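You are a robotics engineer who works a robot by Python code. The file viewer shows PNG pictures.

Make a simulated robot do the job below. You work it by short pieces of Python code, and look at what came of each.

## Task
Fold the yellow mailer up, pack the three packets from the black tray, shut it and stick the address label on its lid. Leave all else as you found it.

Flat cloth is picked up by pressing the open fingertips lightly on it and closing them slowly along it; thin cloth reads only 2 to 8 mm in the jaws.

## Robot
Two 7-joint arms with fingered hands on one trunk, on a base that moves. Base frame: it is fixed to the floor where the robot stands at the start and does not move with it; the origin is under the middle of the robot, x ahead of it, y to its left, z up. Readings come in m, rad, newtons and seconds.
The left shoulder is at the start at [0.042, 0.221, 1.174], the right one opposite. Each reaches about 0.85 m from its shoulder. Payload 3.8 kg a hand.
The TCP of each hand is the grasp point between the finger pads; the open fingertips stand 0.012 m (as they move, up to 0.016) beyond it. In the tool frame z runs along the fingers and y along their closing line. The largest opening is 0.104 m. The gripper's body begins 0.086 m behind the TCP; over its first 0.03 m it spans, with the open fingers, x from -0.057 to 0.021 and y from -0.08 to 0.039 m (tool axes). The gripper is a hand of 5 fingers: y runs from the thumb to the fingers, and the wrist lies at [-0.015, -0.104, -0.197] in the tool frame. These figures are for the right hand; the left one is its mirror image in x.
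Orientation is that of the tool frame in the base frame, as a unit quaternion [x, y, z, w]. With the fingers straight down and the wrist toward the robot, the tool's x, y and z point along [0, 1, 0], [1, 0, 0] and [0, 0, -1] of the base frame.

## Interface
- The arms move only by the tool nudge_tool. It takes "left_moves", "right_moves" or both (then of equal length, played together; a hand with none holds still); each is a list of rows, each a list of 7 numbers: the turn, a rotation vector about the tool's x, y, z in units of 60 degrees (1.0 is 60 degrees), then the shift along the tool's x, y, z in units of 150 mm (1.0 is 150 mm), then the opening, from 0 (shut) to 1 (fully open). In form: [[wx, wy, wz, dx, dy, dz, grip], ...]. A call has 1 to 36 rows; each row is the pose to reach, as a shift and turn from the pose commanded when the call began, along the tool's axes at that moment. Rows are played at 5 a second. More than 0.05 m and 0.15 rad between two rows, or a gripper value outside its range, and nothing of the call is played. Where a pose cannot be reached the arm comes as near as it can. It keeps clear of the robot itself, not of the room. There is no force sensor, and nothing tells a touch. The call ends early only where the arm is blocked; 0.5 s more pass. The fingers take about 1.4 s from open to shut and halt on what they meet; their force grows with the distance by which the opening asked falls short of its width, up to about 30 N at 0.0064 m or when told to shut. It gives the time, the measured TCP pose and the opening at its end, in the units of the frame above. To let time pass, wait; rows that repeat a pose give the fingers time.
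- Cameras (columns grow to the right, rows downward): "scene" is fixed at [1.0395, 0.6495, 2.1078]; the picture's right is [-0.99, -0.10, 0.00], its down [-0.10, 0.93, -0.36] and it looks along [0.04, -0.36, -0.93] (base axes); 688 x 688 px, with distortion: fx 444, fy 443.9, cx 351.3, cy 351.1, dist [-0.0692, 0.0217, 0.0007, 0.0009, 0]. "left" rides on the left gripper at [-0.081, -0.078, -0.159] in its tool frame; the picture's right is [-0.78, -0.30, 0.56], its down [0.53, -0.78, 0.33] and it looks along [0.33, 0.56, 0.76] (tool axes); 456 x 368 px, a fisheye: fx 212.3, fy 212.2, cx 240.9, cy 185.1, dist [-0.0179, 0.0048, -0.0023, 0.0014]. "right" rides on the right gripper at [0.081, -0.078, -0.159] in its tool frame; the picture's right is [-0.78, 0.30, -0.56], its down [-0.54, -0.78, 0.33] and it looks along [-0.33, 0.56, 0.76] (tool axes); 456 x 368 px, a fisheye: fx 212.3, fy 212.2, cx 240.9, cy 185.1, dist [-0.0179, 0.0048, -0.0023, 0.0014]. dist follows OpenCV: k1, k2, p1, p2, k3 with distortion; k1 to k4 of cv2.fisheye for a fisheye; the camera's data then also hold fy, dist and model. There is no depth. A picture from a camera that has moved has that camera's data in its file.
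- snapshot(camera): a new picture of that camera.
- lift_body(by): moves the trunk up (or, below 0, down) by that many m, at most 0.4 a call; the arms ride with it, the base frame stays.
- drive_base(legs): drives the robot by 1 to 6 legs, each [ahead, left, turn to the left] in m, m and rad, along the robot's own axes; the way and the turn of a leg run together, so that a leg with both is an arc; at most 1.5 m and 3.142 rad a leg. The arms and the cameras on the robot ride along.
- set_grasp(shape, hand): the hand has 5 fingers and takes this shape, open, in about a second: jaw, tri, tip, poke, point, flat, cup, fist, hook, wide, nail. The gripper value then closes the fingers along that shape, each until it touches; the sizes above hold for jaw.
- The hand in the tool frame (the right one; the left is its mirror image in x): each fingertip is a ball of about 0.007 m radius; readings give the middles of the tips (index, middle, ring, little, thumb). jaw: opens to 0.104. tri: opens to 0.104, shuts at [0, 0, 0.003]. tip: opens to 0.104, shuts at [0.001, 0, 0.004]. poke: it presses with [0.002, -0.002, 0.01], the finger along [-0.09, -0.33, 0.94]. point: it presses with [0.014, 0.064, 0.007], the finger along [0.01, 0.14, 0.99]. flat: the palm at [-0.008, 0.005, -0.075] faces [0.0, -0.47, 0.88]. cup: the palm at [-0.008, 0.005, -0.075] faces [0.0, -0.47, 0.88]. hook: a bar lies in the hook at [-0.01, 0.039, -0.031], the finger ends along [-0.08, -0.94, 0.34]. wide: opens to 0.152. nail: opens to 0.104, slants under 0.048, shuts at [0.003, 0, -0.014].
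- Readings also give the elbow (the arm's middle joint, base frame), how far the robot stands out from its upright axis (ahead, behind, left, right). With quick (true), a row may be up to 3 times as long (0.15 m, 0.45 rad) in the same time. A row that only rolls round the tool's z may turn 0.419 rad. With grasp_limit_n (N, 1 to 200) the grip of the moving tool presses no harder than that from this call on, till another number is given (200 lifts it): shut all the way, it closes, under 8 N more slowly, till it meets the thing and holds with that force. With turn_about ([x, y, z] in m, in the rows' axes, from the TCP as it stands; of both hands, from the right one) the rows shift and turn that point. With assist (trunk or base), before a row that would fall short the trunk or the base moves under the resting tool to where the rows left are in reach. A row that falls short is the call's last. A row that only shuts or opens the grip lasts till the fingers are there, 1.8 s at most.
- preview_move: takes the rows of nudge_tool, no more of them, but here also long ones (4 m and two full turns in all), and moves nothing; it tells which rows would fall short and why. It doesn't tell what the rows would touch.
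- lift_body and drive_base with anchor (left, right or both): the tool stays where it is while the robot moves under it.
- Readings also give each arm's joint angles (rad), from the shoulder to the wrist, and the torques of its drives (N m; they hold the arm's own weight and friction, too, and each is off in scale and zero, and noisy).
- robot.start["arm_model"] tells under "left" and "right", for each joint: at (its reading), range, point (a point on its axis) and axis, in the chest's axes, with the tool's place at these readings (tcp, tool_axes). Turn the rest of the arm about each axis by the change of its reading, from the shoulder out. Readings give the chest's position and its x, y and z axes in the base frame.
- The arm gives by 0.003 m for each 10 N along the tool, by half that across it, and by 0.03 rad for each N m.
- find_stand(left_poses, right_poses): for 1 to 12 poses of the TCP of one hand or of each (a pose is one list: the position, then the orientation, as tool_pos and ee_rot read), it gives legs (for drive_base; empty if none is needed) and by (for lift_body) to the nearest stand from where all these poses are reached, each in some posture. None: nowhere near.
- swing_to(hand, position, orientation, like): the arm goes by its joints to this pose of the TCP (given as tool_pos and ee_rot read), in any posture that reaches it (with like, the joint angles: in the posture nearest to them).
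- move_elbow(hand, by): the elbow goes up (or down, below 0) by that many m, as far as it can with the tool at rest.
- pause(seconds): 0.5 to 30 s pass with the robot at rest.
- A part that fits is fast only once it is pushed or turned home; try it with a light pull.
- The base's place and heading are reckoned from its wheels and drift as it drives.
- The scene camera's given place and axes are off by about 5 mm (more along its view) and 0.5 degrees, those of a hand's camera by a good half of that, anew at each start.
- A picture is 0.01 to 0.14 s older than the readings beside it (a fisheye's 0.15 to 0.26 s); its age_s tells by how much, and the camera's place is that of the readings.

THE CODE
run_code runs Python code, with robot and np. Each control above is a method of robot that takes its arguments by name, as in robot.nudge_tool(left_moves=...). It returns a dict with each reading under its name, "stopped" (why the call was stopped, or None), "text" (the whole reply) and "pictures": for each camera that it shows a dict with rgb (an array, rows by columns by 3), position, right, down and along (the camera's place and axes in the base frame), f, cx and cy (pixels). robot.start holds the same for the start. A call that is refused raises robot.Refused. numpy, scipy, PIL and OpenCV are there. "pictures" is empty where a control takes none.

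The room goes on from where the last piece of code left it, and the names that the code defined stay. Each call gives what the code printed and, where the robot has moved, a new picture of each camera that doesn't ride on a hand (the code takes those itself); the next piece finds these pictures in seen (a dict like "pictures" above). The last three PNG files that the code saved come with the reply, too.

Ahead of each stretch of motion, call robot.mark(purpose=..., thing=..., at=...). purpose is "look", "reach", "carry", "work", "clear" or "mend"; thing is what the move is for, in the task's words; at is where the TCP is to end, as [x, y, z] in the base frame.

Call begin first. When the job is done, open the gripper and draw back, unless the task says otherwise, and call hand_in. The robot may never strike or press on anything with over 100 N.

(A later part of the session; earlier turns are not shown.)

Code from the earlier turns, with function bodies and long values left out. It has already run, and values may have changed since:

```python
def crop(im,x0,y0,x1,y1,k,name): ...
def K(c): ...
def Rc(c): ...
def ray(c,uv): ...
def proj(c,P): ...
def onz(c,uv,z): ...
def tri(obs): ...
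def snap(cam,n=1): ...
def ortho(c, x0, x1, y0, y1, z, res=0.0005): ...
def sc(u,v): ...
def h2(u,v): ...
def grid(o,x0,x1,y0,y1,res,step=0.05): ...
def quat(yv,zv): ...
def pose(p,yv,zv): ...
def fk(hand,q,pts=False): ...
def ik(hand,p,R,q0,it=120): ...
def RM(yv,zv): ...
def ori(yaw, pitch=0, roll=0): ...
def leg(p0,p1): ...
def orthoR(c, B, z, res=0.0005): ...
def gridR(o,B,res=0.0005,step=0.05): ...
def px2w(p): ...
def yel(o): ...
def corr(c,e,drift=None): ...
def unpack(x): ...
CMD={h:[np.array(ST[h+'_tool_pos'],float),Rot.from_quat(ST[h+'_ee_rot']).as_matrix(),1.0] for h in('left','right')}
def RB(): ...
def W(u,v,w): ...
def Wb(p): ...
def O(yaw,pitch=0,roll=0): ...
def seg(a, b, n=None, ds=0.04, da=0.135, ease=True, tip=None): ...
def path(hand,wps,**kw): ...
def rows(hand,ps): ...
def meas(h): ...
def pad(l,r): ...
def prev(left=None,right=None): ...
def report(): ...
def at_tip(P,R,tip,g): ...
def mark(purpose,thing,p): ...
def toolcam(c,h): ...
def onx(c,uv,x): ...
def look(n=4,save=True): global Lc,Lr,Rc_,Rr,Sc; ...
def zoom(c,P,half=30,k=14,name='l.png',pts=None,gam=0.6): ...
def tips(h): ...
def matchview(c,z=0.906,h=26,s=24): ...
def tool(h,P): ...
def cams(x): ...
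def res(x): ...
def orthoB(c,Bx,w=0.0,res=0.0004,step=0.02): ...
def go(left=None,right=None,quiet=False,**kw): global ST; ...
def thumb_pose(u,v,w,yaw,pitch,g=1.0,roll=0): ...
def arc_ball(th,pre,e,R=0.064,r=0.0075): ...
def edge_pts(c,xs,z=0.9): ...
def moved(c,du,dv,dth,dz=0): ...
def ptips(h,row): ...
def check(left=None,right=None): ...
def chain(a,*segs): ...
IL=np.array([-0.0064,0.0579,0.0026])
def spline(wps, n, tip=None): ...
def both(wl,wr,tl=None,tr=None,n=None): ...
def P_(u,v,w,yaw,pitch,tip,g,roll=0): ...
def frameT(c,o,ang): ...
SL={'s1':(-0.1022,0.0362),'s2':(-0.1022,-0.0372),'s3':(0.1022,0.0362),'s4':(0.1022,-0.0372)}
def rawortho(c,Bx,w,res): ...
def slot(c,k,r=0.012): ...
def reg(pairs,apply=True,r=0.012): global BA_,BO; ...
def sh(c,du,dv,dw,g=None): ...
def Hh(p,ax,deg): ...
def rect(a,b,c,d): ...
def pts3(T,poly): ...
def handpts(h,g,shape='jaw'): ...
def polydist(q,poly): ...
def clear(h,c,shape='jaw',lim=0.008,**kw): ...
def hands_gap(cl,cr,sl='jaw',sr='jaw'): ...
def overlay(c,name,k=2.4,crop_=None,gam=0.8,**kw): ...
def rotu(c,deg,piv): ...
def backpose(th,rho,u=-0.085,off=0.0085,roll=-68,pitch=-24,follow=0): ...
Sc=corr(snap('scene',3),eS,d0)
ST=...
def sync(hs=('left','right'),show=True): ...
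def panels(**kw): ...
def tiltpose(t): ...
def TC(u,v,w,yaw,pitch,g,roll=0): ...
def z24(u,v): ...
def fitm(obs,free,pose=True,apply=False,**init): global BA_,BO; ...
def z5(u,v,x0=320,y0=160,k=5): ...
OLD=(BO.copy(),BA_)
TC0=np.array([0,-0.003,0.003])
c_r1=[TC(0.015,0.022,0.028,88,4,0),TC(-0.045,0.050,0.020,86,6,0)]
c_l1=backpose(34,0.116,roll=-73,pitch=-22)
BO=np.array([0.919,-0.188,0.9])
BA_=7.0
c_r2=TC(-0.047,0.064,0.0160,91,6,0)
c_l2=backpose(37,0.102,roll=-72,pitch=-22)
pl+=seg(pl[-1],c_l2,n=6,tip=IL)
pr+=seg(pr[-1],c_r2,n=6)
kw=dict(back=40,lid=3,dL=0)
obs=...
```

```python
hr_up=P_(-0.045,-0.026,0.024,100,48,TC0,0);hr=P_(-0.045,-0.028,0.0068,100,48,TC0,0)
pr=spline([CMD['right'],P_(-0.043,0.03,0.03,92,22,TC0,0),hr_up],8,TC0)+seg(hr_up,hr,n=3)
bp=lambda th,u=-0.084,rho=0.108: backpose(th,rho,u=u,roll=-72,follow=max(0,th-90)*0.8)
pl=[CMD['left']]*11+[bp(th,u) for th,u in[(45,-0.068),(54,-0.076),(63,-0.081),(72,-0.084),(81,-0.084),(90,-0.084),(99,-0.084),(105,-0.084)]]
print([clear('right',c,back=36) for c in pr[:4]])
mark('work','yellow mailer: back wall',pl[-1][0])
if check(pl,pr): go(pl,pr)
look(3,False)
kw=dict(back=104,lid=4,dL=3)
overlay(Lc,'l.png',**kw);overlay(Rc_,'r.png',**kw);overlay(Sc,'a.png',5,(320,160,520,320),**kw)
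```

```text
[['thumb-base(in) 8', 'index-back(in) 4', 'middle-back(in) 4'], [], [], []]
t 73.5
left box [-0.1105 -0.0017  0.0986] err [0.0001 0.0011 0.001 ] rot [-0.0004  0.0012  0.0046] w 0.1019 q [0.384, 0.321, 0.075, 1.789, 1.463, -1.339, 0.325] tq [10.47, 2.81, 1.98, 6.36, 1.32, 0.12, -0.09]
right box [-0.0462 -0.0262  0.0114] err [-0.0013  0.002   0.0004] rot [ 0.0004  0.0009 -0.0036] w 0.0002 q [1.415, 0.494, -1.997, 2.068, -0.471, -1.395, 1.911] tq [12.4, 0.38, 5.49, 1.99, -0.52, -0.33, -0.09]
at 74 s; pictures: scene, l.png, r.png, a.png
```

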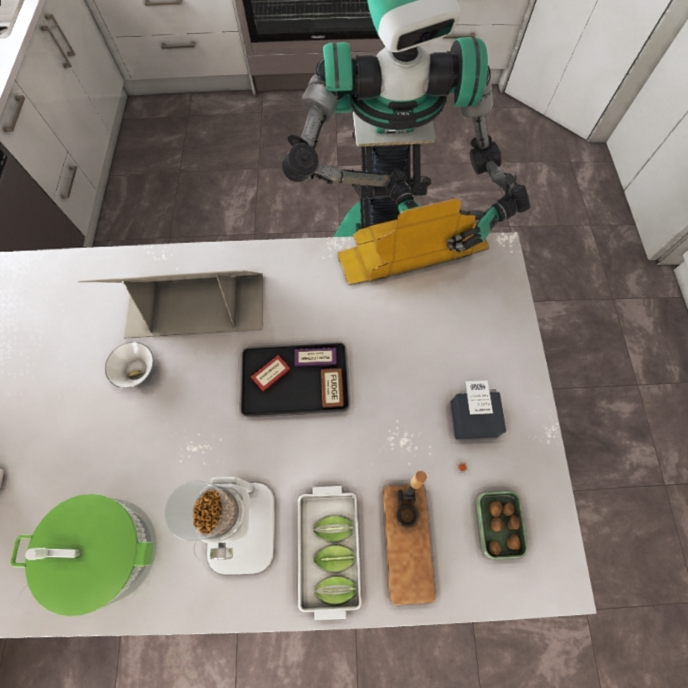

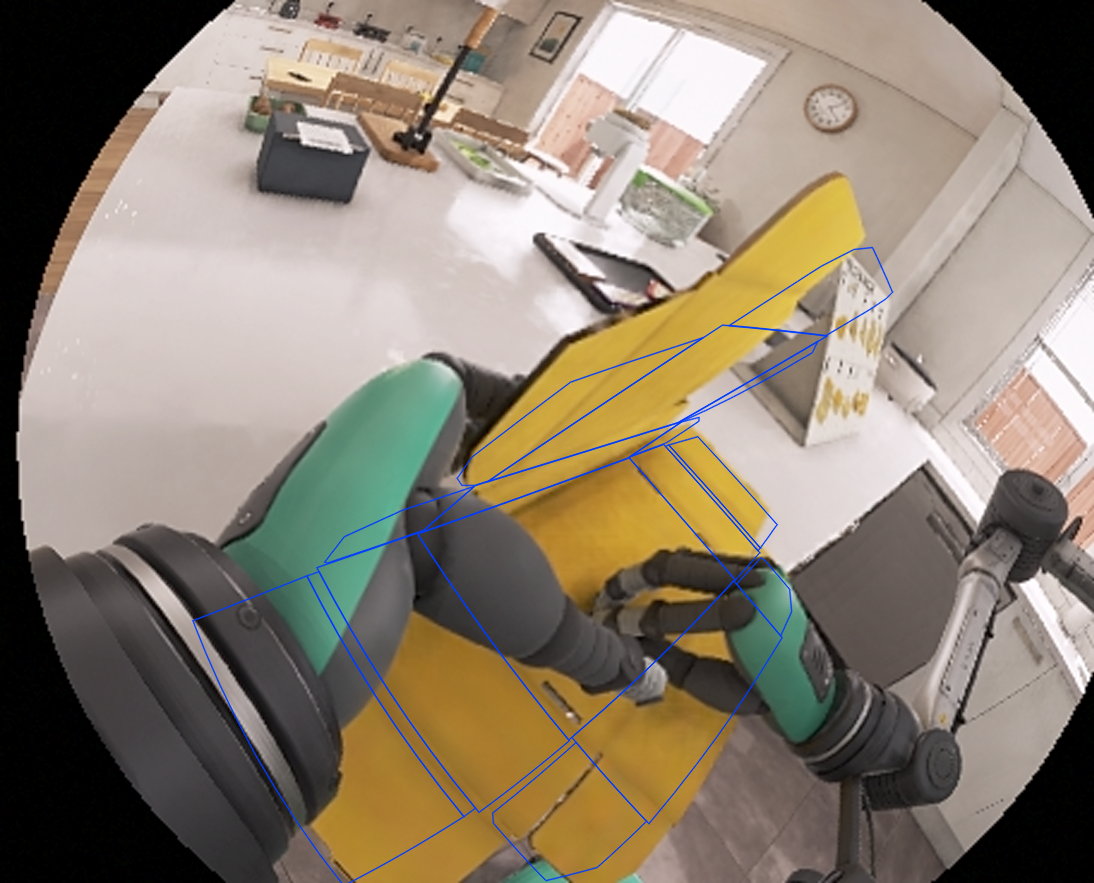

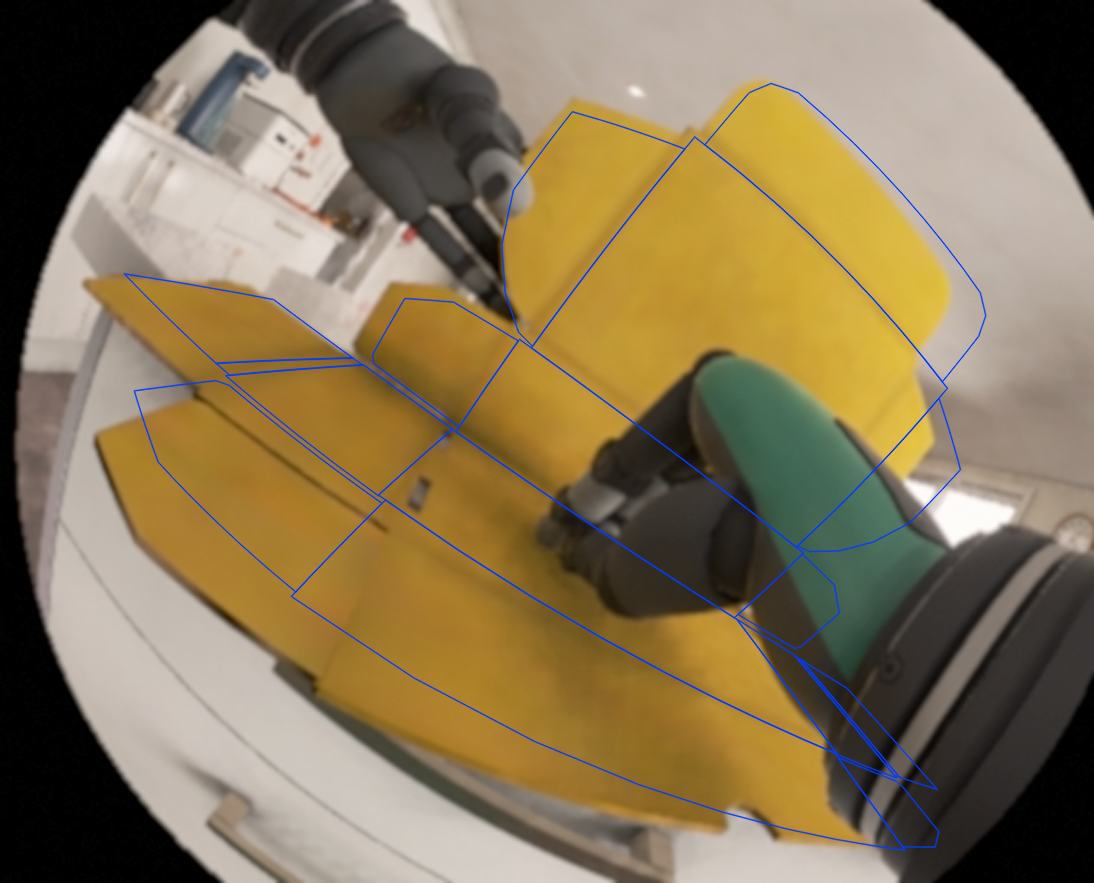

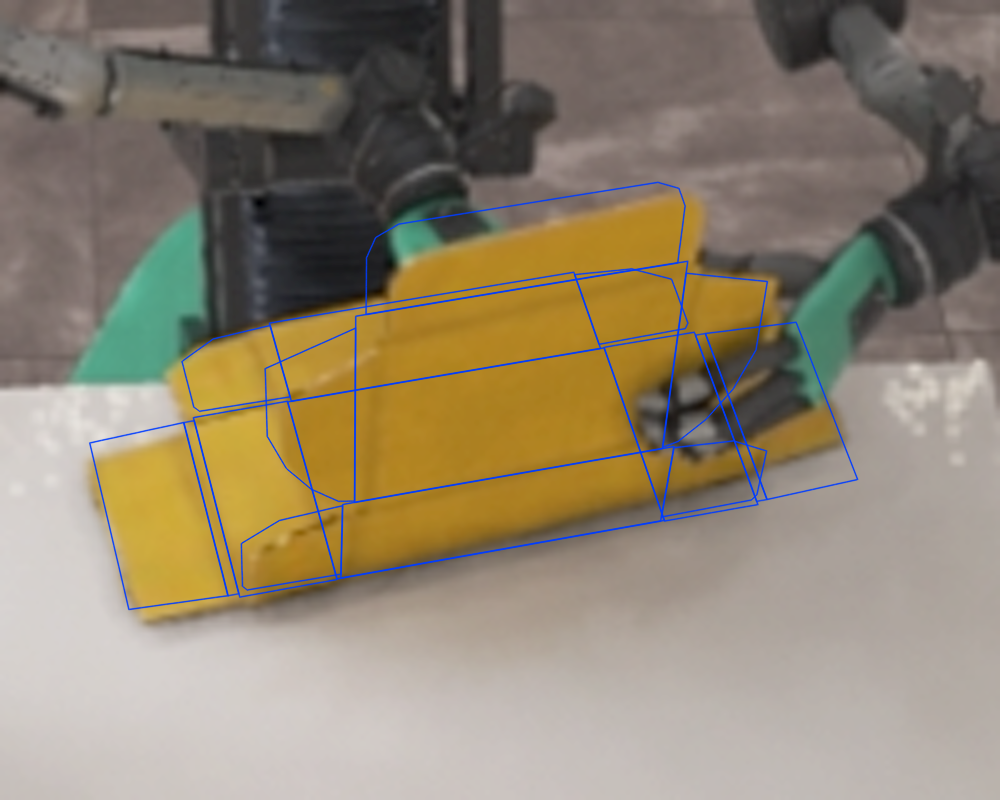

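```python
obs=[(Rc_,'base',SL['s2'],z24(419,494)),(Rc_,'lid',(-.1,.131),z24(525,326)),(Rc_,'dL',(-.151,.24),z24(574,99)),(Rc_,'iL',(-.241,-.064),z24(84,284)),(Rc_,'front',(-.106,-.0705),z24(386,529)),(Rc_,'ebL',(-.169,.1135),z24(394,284)),(Rc_,'front',(-.1055,-.133),z24(318,690)),(Rc_,'efL',(-.169,-.1145),z24(137,538)),(Rc_,'dR',(.151,.24),z24(934,440)),(Rc_,'lid',(-.098,.265),z24(692,128)),
(Lc,'base',SL['s2'],z24(561,702)),(Lc,'front',(-.106,-.0705),z24(600,757)),(Lc,'tuck',(-.083,.317),z24(838,173)),
(Sc,'iR',(.241,.063),z5(143,622)),(Sc,'iL',(-.241,.063),z5(843,440)),(Sc,'dL',(-.151,.24),z5(778,277))]
a=fitm(obs,['tilt','back','lid','dL','front'],back=100,lid=0,tilt=0);print(Wb(tips('right')),ST['right_fingertips'],Wb(tips('left')))
```

```text
du,dv mm, turn [-0.2 -3.7  5.5] {'tilt': np.float64(2.3), 'back': np.float64(97.1), 'lid': np.float64(-0.2), 'dL': np.float64(-1.5), 'front': np.float64(-1.1)} res [ 0.6  1.   2.1  3.8  1.4  2.4  0.8 42.9  1.3  0.9  0.8  2.6  1.9  1.4  2.1  0.7]
[[-0.053  -0.0252  0.0088]
 [-0.0361 -0.0192  0.0115]
 [-0.0192 -0.0208  0.0103]
 [-0.0026 -0.0279  0.0199]
 [-0.0439 -0.0253  0.0117]] [[0.0065, -0.0005, 0.0033], [-0.0112, 0.0036, 0.0038], [-0.0276, -0.0003, 0.0013], [-0.0427, 0.0003, -0.0125], [-0.0025, 0.0006, 0.0002]] [[-0.0849  0.0505  0.1077]
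 [-0.0868  0.054   0.0911]
 [-0.0956  0.0593  0.0765]
 [-0.1187  0.0659  0.0693]
 [-0.1315 -0.0574  0.0945]]
at 74 s; pictures: none, as the robot has not moved
```

```python
BO=W(-0.0002,-0.0037,0);BA_+=5.5;TEDGE=-0.062
hr=sh(CMD['right'],0,-0.001,-0.0065)
pr=seg(CMD['right'],hr,n=2)
pl=[CMD['left']]*2+[bp(th,-0.082,r) for th,r in[(105,.108),(112,.107),(119,.106),(126,.105),(132,.105),(136,.105)]]
print(clear('right',hr,back=136,lid=2,lim=0.015),hands_gap(pl[-1],hr))
mark('work','yellow mailer: back wall',pl[-1][0])
if check(pl,pr): go(pl,pr)
look(3,False)
kw=dict(back=136,lid=2,dL=0)
overlay(Lc,'l.png',**kw);overlay(Rc_,'r.png',**kw);overlay(Sc,'a.png',5,(320,160,520,320),**kw)
```

```text
['index-base(in) -1', 'little-base(in) 13', 'middle-base(in) -2', 'ring-base(in) 1', 'thumb-base(in) -8', 'thumb-front(in) 8', 'middle-lid(in) 11', 'thumb-table -11'] index-middle 41
t 75.6
left box [-0.1085 -0.0437  0.0503] err [0.0002 0.0006 0.0008] rot [ 0.0071 -0.0029  0.005 ] w 0.1031 q [0.002, 0.206, 0.145, 2.047, 1.468, -1.098, -0.208] tq [5.53, 3.31, 0.98, 6.51, 0.37, 0.11, -0.08]
right box [-0.0476 -0.0207  0.0096] err [-0.0007  0.0004  0.0051] rot [ 0.0104  0.0067 -0.0003] w 0.0002 q [1.405, 0.492, -2.0, 2.059, -0.489, -1.396, 1.918] tq [8.18, 0.41, 2.34, 1.53, 1.08, 0.16, -0.18]
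at 76 s; pictures: scene, l.png, r.png, a.png
```

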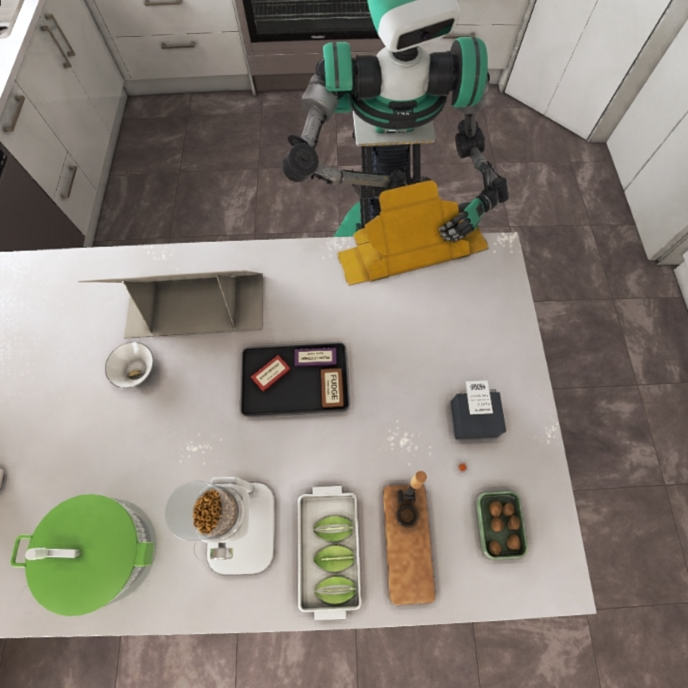

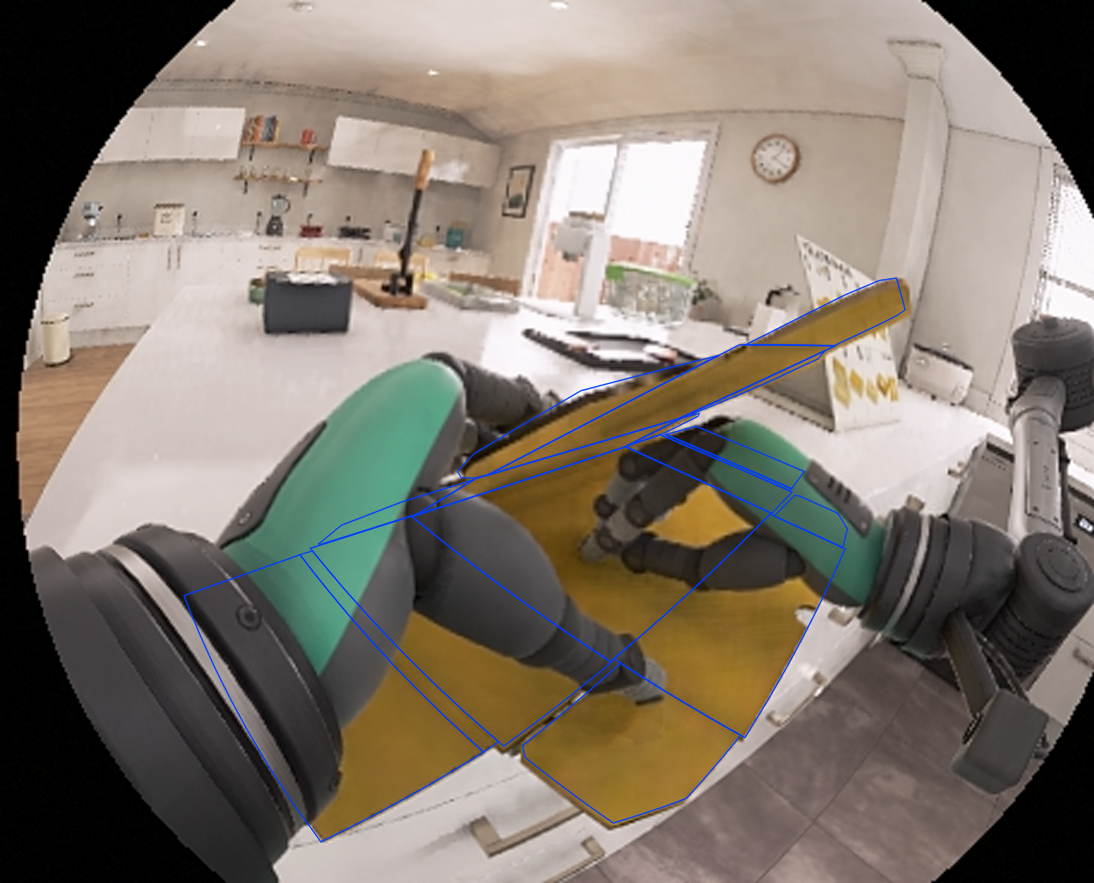

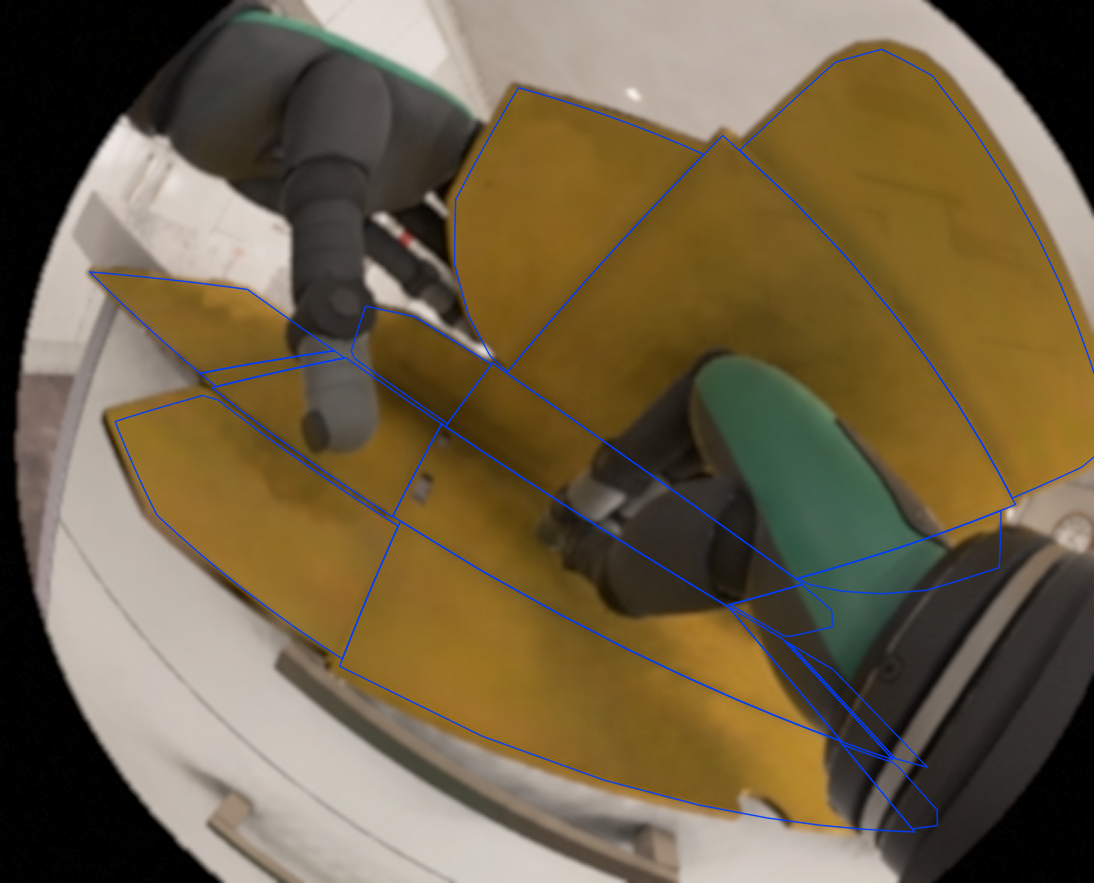

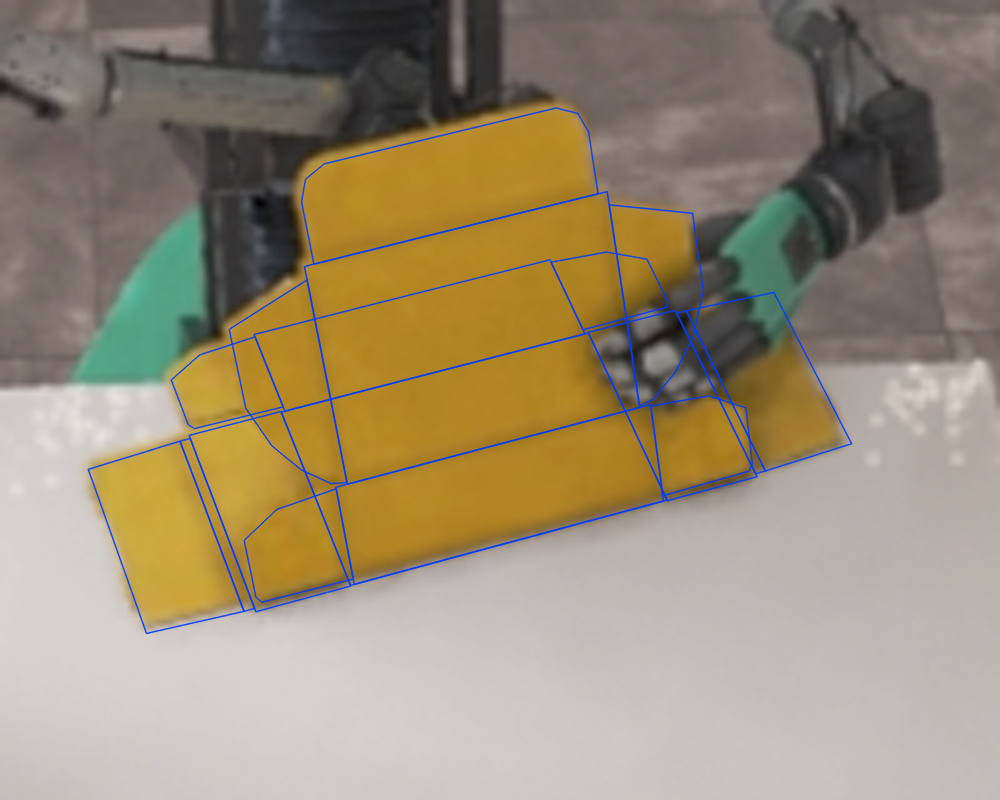

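```python
pl=[CMD['left']]*4+[bp(th,u,0.108) for th,u in[(130,-0.083),(121,-0.084),(112,-0.084),(103,-0.084),(94,-0.084),(85,-0.084),(76,-0.085),(68,-0.086)]]
mark('clear','yellow mailer: back wall',pl[-1][0])
if check(pl,None): go(pl,None)
look(3,False)
kw=dict(back=80,lid=2,dL=0)
overlay(Lc,'l.png',**kw);overlay(Rc_,'r.png',**kw);overlay(Sc,'a.png',5,(320,160,520,320),**kw)
```

```text
t 78.4
left box [-0.1137  0.0645  0.0991] err [-0.001  -0.      0.0002] rot [-0.0051 -0.0046  0.0003] w 0.1031 q [0.538, 0.346, 0.028, 1.587, 1.431, -1.333, 0.506] tq [11.49, 3.24, 2.73, 6.67, 0.88, 0.62, -0.1]
right box [-0.0476 -0.0208  0.0096] err [-0.0007  0.0004  0.0051] rot [ 0.01    0.0039 -0.0037] w 0.0002 q [1.405, 0.492, -2.0, 2.061, -0.489, -1.396, 1.918] tq [8.46, 0.8, 2.12, 1.2, 1.1, 0.29, -0.18]
at 78 s; pictures: scene, l.png, r.png, a.png
```

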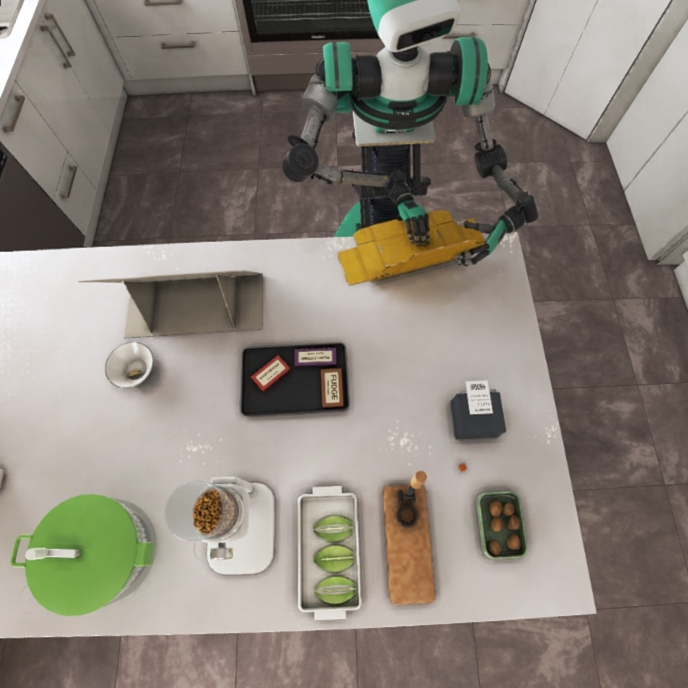

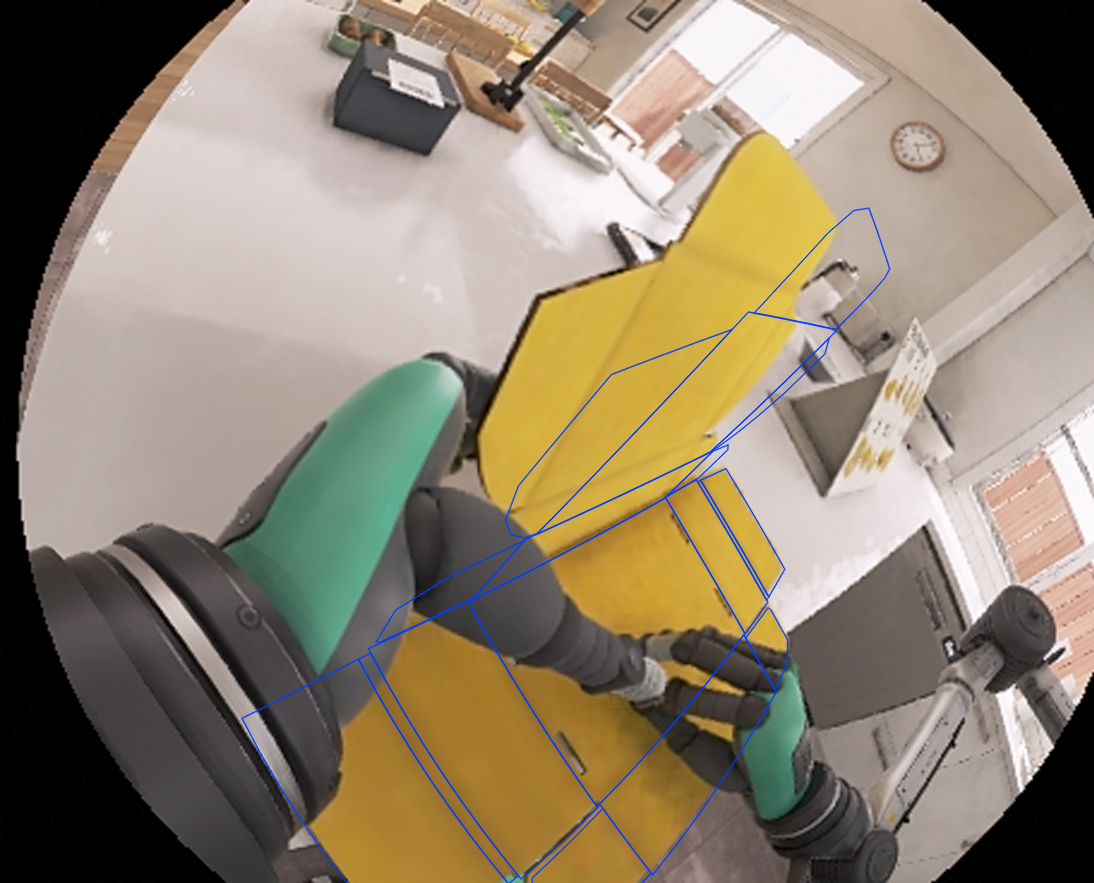

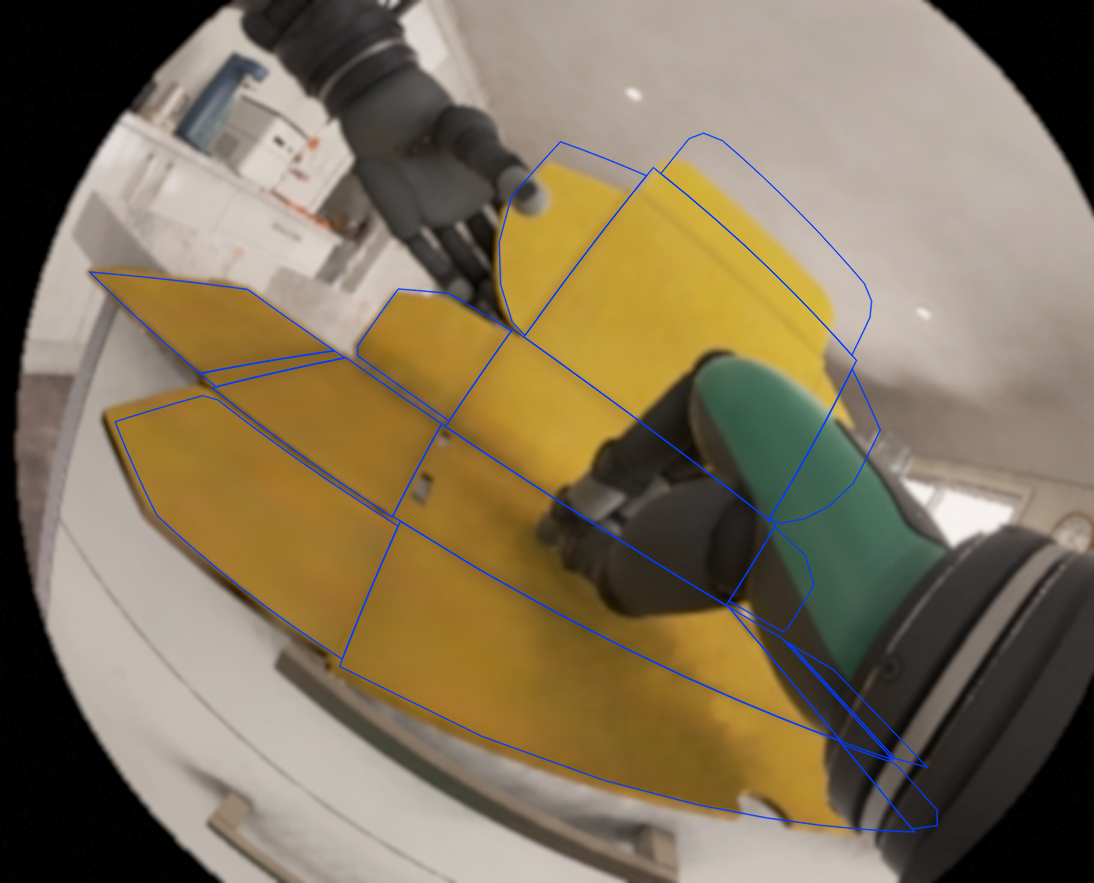

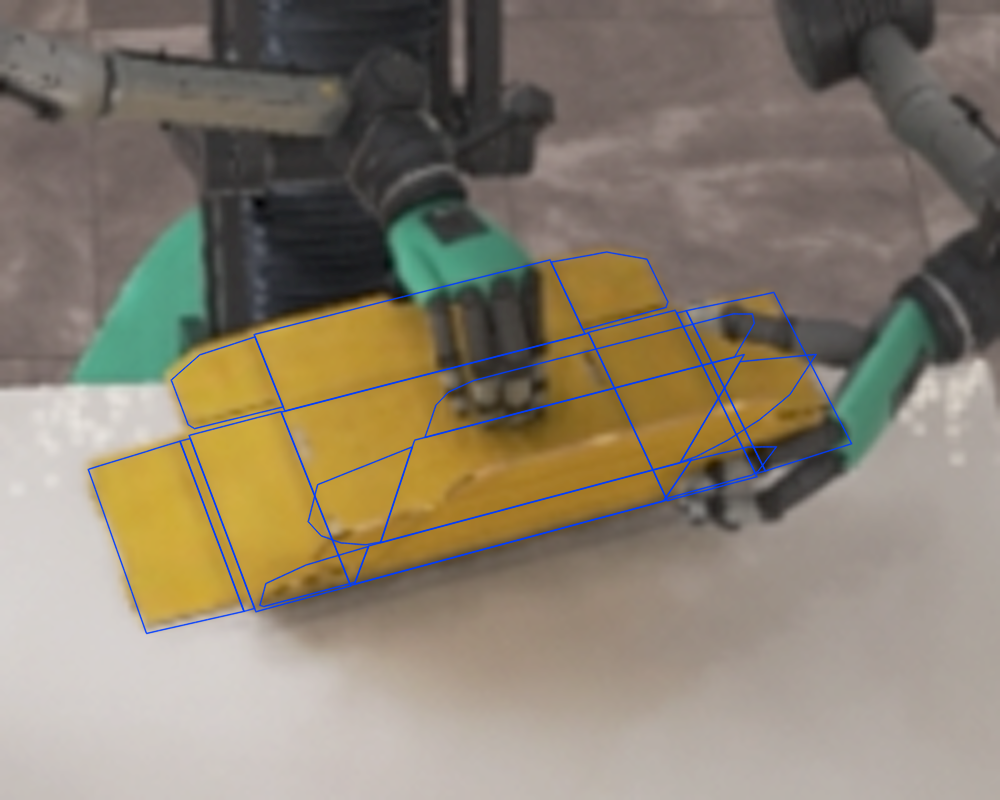

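```python
obs=[(Rc_,'base',SL['s2'],z24(422,489)),(Rc_,'base',SL['s1'],z24(443,439)),(Rc_,'iL',(-.241,-.064),z24(88,270)),
(Lc,'base',SL['s2'],z24(571,753)),(Lc,'base',SL['s3'],z24(682,528)),(Lc,'iR',(.241,.063),z24(724,467)),(Lc,'dL',(-.151,.24),z24(538,298)),(Lc,'lid',(-.098,.258),z24(664,258)),(Lc,'lid',(-.098,.132),z24(511,513)),(Lc,'lid',(.1,.131),z24(709,435)),(Lc,'tuck',(-.083,.317),z24(755,133)),
(Sc,'iR',(.241,.063),z5(146,629))]
a=fitm(obs,['back','lid','dL','tuck'],back=67);print(Wb(tips('left')),ST['left_fingertips'])
print(clear('left',[*meas('left'),1.0],**a))
zoom(Lc,(205,175),45,11,'l.png')
```

```text
du,dv mm, turn [-1.   2.6 -0.2] {'back': np.float64(70.8), 'lid': np.float64(1.7), 'dL': np.float64(0.5), 'tuck': np.float64(-2.8)} res [1.1 0.5 2.3 1.2 1.3 0.2 0.7 2.6 3.5 4.6 0.5 1.3]
[[-0.0874  0.1151  0.0967]
 [-0.0912  0.117   0.0799]
 [-0.099   0.1179  0.0643]
 [-0.1213  0.1243  0.0561]
 [-0.1349  0.0093  0.1068]] [[-0.006, 0.0567, 0.0029], [0.0112, 0.0591, 0.0035], [0.0284, 0.0589, 0.0006], [0.043, 0.0572, -0.0192], [-0.0006, -0.0596, 0.0019]]
['index-lid(out) 7', 'index-dL(out) 4']
l.png origin 160 130 k 11
at 78 s; pictures: l.png
```

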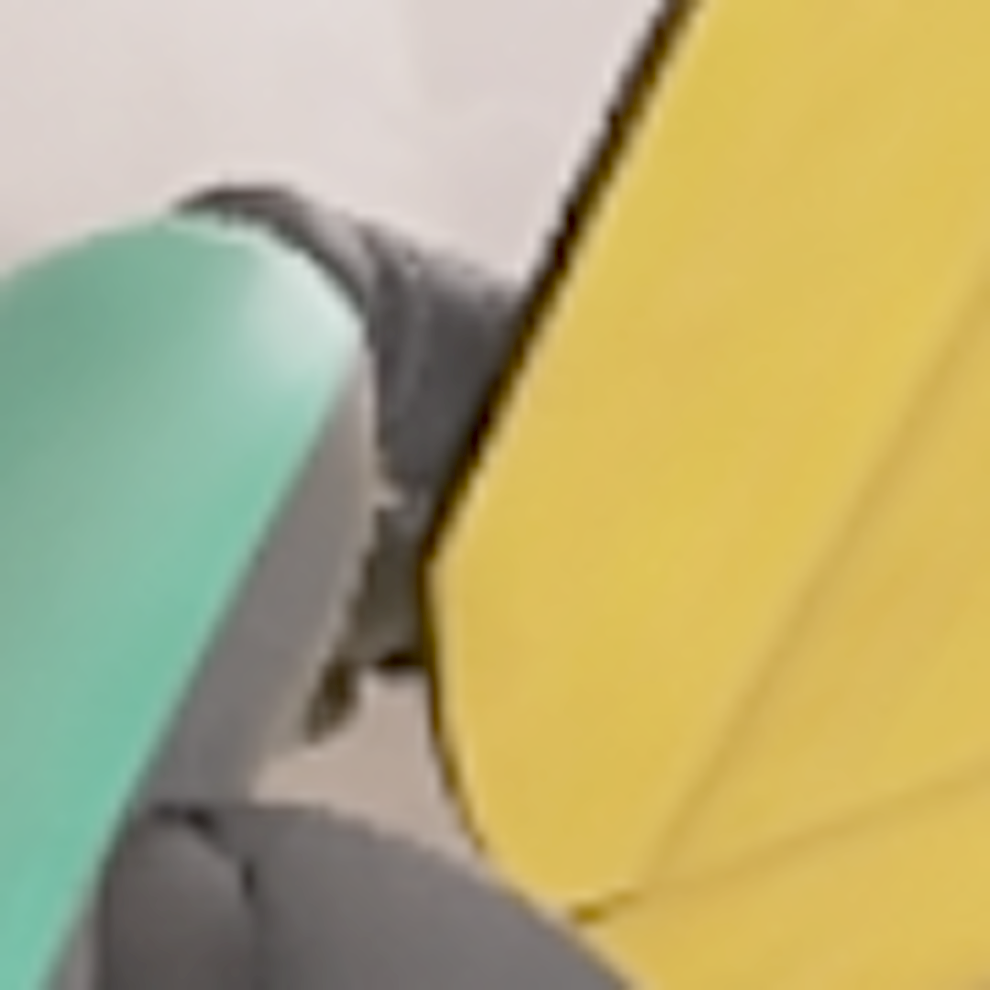

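```python
pl=[bp(61,-0.088,0.108),bp(54,-0.09,0.108)]
mark('clear','yellow mailer: back wall',pl[-1][0])
if check(pl,None): go(pl,None)
look(3,False)
kw=dict(back=70,lid=2,dL=0)
overlay(Lc,'l.png',**kw);overlay(Sc,'a.png',5,(320,160,520,320),**kw)
```

```text
t 79.3
left box [-0.1159  0.0859  0.0844] err [ 0.0007 -0.0006  0.0001] rot [-0.0034 -0.0006  0.    ] w 0.1031 q [0.59, 0.337, 0.017, 1.459, 1.438, -1.33, 0.426] tq [13.58, 3.36, 2.89, 6.78, 0.91, 0.62, -0.11]
right box [-0.0476 -0.0208  0.0096] err [-0.0007  0.0004  0.0051] rot [ 0.01    0.0039 -0.0037] w 0.0002 q [1.405, 0.494, -2.0, 2.061, -0.489, -1.396, 1.918] tq [8.09, 0.37, 2.38, 1.03, 1.0, 0.21, -0.17]
at 79 s; pictures: scene, l.png, a.png
```

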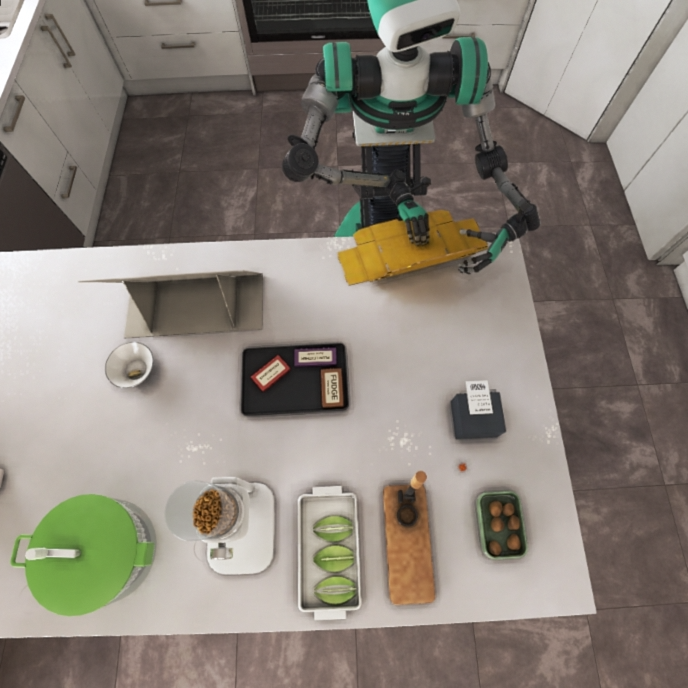

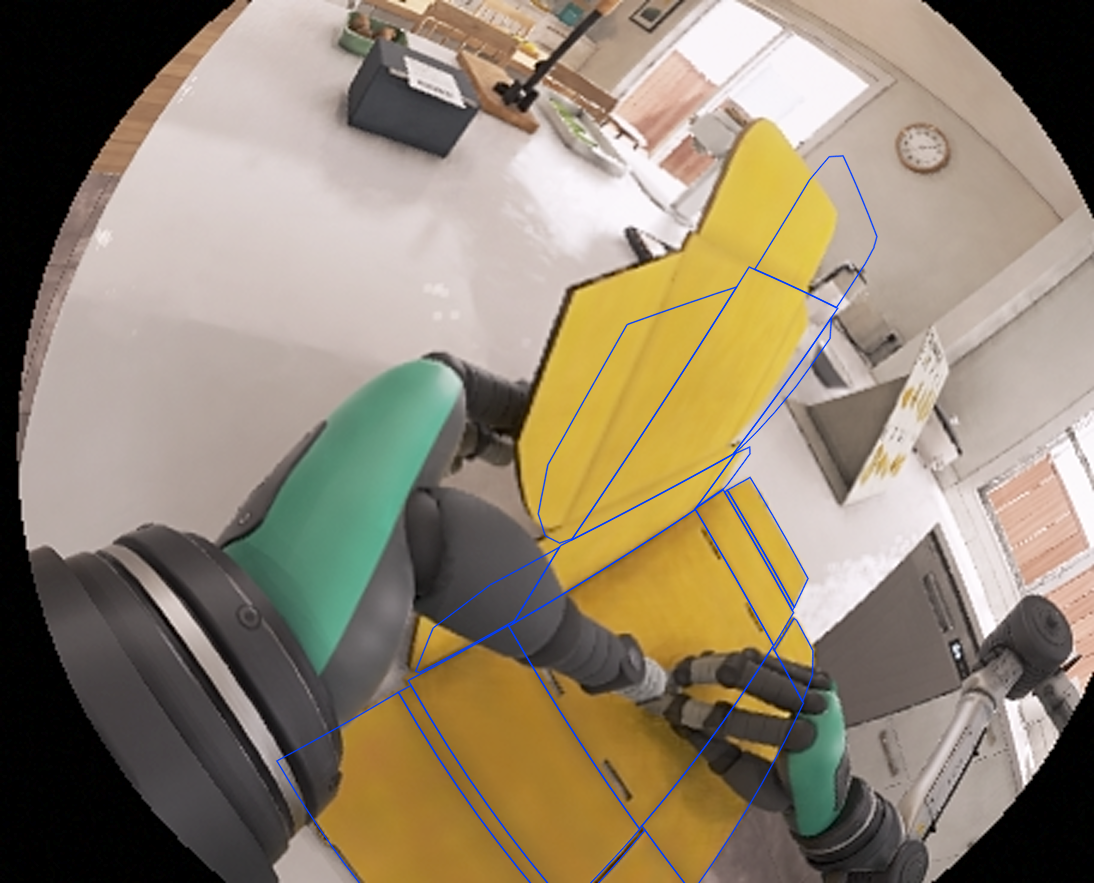

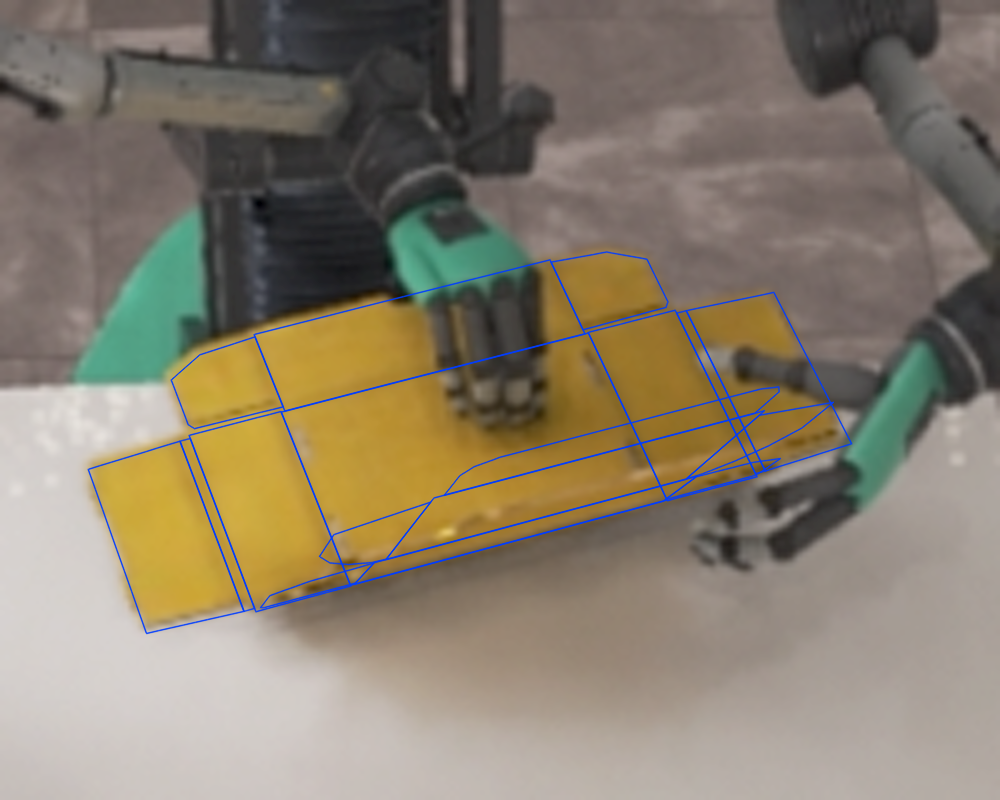

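```python
_hp=handpts
def handpts(h,g,shape='jaw'): return _hp(h,g if g>0.02 else -0.09,shape)
def mind(h,c,names,shape='jaw',sign=None,parts=None,**kw):
    nm,P,r=handpts(h,c[2],shape);Q=Wb(c[0]+P@c[1].T);PN=panels(**kw);best=9
    if parts is not None:
        m=np.isin(nm,parts);Q=Q[m];r=r[m]
    for k in names:
        T,poly=PN[k];q=(Q-T[:3,3])@T[:3,:3];best=min(best,(polydist(q,poly)-r-0.0008).min())
    return best
def touch(h,c,d,names,gap=0.0,back=0.05,**kw):
    # come along direction d (box frame) until the hand touches the named panels
    d=RB()@np.array(d,float);d/=np.linalg.norm(d);p=c[0]-d*back
    for i in range(200):
        m=mind(h,[p,c[1],c[2]],names,**kw)-gap
        if m<2e-4: break
        p=p+d*max(m*0.9,1e-4)
    return [p,c[1],c[2]]
def beak(th,gap=0.0):
    rho=np.interp(th,[60,110,150,180],[0.10,0.10,0.085,0.078]);u=np.interp(th,[60,110,150,180],[-0.07,-0.06,-0.035,-0.03])
    pit=np.interp(th,[60,90,110,140,175],[-32,-33,-38,-55,-68]);fol=np.interp(th,[60,80,110,180],[-8,0,22,84]);t=np.radians(th)
    P0=W(u,0.068+rho*np.cos(t),rho*np.sin(t));c=rotu([P0,O(90,pit,-80),0.0],fol,P0)
    return touch('left',c,(0,-np.sin(t),np.cos(t)),['lid'],gap,back=0.06,**{'lid':1}) if False else touchb(c,th,gap)
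def touchb(c,th,gap):
    t=np.radians(th);d=RB()@np.array([0,-np.sin(t),np.cos(t)]);p=c[0]-d*0.06
    for i in range(200):
        m=mind('left',[p,c[1],c[2]],['lid'],back=th)-gap
        if m<2e-4: break
        p=p+d*max(m*0.9,1e-4)
    return [p,c[1],c[2]]
hs=TC(0.207,0.0,0.008,100,0,0.6,8)
THS=[66,75,84,93,102,111,119,126,133,140,147,154,161,167,172,176]
BK=[beak(t) for t in THS]
for t,c in zip(THS,BK): print(t,np.round(Wb(c[0]),3),clear('left',c,back=t),[x for x in clear('right',hs,back=t,lim=0.012) if 'iR' not in x and 'table' not in x])
b0=beak(64,0.012);out_=sh(b0,-0.10,0,0.005)
pl=spline([CMD['left'],sh(CMD['left'],-0.08,0.01,0.003,0.85),out_,b0],14)
print([clear('left',c,back=64,lim=0.004) for c in pl])
print(check(pl+BK,None))
```

```text
66 [-0.069  0.119  0.087] ['index-lid(out) 2', 'middle-lid(out) 7', 'thumb-lid(out) 0', 'thumb-dL(out) 4'] ['index-sR(in) 9']
75 [-0.067  0.105  0.093] ['index-lid(out) 3', 'middle-lid(out) 6', 'thumb-lid(out) 0', 'thumb-dL(out) 5'] ['index-sR(in) 9']
84 [-0.065  0.091  0.098] ['index-lid(out) 3', 'middle-lid(out) 6', 'thumb-lid(out) 0', 'thumb-dL(out) 6'] ['index-sR(in) 9']
93 [-0.063  0.075  0.101] ['index-lid(out) 4', 'middle-lid(out) 5', 'thumb-lid(out) 0', 'thumb-dL(out) 8'] ['index-sR(in) 9']
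102 [-0.062  0.059  0.1  ] ['index-lid(out) 4', 'middle-lid(out) 4', 'thumb-lid(out) 0'] ['index-sR(in) 9']
111 [-0.059  0.044  0.098] ['index-lid(out) 4', 'middle-lid(out) 4', 'ring-lid(out) 8', 'thumb-lid(out) 0'] ['index-sR(in) 9']
119 [-0.054  0.032  0.091] ['ring-back(out) 8', 'index-lid(out) 4', 'middle-lid(out) 3', 'ring-lid(out) 7', 'thumb-lid(out) 0'] ['index-sR(in) 9']
126 [-0.05   0.023  0.084] ['ring-back(out) 7', 'index-lid(out) 4', 'middle-lid(out) 3', 'ring-lid(out) 7', 'thumb-lid(out) 0'] ['index-sR(in) 9']
133 [-0.046  0.015  0.076] ['ring-back(out) 6', 'index-lid(out) 3', 'middle-lid(out) 2', 'ring-lid(out) 6', 'thumb-lid(out) 0'] ['index-sR(in) 9']
140 [-0.041  0.008  0.067] ['ring-back(out) 5', 'index-lid(out) 3', 'middle-lid(out) 2', 'ring-lid(out) 6', 'thumb-lid(out) 0'] ['index-sR(in) 9']
147 [-0.037  0.003  0.058] ['middle-back(out) 7', 'ring-back(out) 5', 'index-lid(out) 3', 'middle-lid(out) 2', 'ring-lid(out) 6', 'thumb-lid(out) 0'] ['index-sR(in) 9']
154 [-0.034 -0.002  0.049] ['middle-back(out) 5', 'ring-back(out) 4', 'index-lid(out) 3', 'middle-lid(out) 1', 'ring-lid(out) 6', 'thumb-lid(out) 0'] ['index-sR(in) 9']
161 [-0.033 -0.006  0.039] ['middle-back(out) 4', 'ring-back(out) 4', 'index-lid(out) 3', 'middle-lid(out) 1', 'ring-lid(out) 7', 'thumb-lid(out) 0'] ['index-sR(in) 9']
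167 [-0.032 -0.008  0.031] ['middle-back(out) 3', 'ring-back(out) 3', 'index-lid(out) 3', 'middle-lid(out) 0', 'ring-lid(out) 7', 'thumb-lid(out) 0'] ['index-sR(in) 9']
172 [-0.031 -0.009  0.024] ['middle-back(out) 2', 'ring-back(out) 3', 'index-lid(out) 3', 'middle-lid(out) 0', 'ring-lid(out) 7', 'thumb-lid(out) 0'] ['index-sR(in) 9']
176 [-0.031 -0.01   0.019] ['middle-base(in) 5', 'ring-base(in) 6', 'thumb-base(in) 6', 'middle-back(out) 1', 'ring-back(out) 3', 'index-lid(out) 3', 'middle-lid(out) 0', 'thumb-lid(out) 0', 'middle-table 6'] ['index-sR(in) 9']
[[], [], [], [], [], [], [], [], [], [], [], [], [], []]
True
at 79 s; pictures: scene
```

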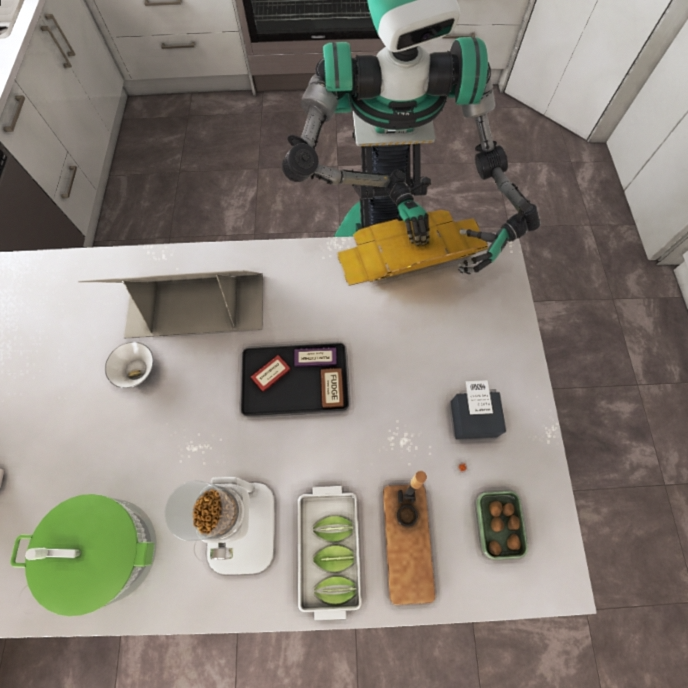

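```python
pl=spline([CMD['left'],sh(CMD['left'],-0.08,0.01,0.003,0.75),out_],10)+[out_]+seg(out_,b0,n=5)
hs=TC(0.207,0.0,0.009,100,0,0.6,6)
pr=spline([CMD['right'],sh(CMD['right'],0.005,0,0.022),TC(0.12,-0.015,0.045,100,22,0.4,3),sh(hs,0,0,0.02)],13)+seg(sh(hs,0,0,0.02),hs,n=3)
print([clear('left',c,back=64,lim=0.004) for c in pl],[clear('right',c,back=64,lim=0.004) for c in pr[2:-2]])
mark('reach','yellow mailer: back wall',pl[-1][0])
if check(pl,pr): go(pl,pr)
print(ST['left_fingertips'],ST['right_fingertips'])
look(3,False)
kw=dict(back=64,lid=2,dL=0)
overlay(Lc,'l.png',**kw);overlay(Rc_,'r.png',**kw);overlay(Sc,'a.png',5,(320,160,520,320),**kw)
```

```text
[[], [], [], [], [], [], [], [], [], [], [], [], [], [], [], []] [[], [], [], [], [], [], [], [], [], [], [], []]
t 83.0
left box [-0.0677  0.1325  0.0813] err [ 0.0015 -0.0006  0.0018] rot [-0.0027 -0.0027 -0.002 ] w 0.0 q [0.932, 0.204, -0.03, 0.84, 1.532, -1.417, 0.229] tq [15.83, 2.19, 2.57, 7.61, 1.15, 0.16, -0.02]
right box [0.2059 0.0021 0.0157] err [-0.0011  0.0021  0.0067] rot [0.0133 0.0001 0.0017] w 0.0612 q [1.995, 0.974, -2.154, 1.754, 1.496, -0.578, 0.471] tq [10.19, -2.1, 3.74, 0.39, 0.01, -0.24, -0.03]
[[-0.0068, 0.001, 0.003], [0.0121, 0.0006, 0.0025], [0.0267, 0.0037, 0.001], [0.043, 0.0064, -0.0122], [0.0017, 0.0013, -0.0003]] [[0.0055, 0.0376, 0.0048], [-0.0108, 0.0371, 0.0034], [-0.027, 0.0386, 0.0001], [-0.042, 0.0415, -0.0116], [0.0003, -0.0388, 0.0035]]
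at 83 s; pictures: scene, l.png, r.png, a.png
```

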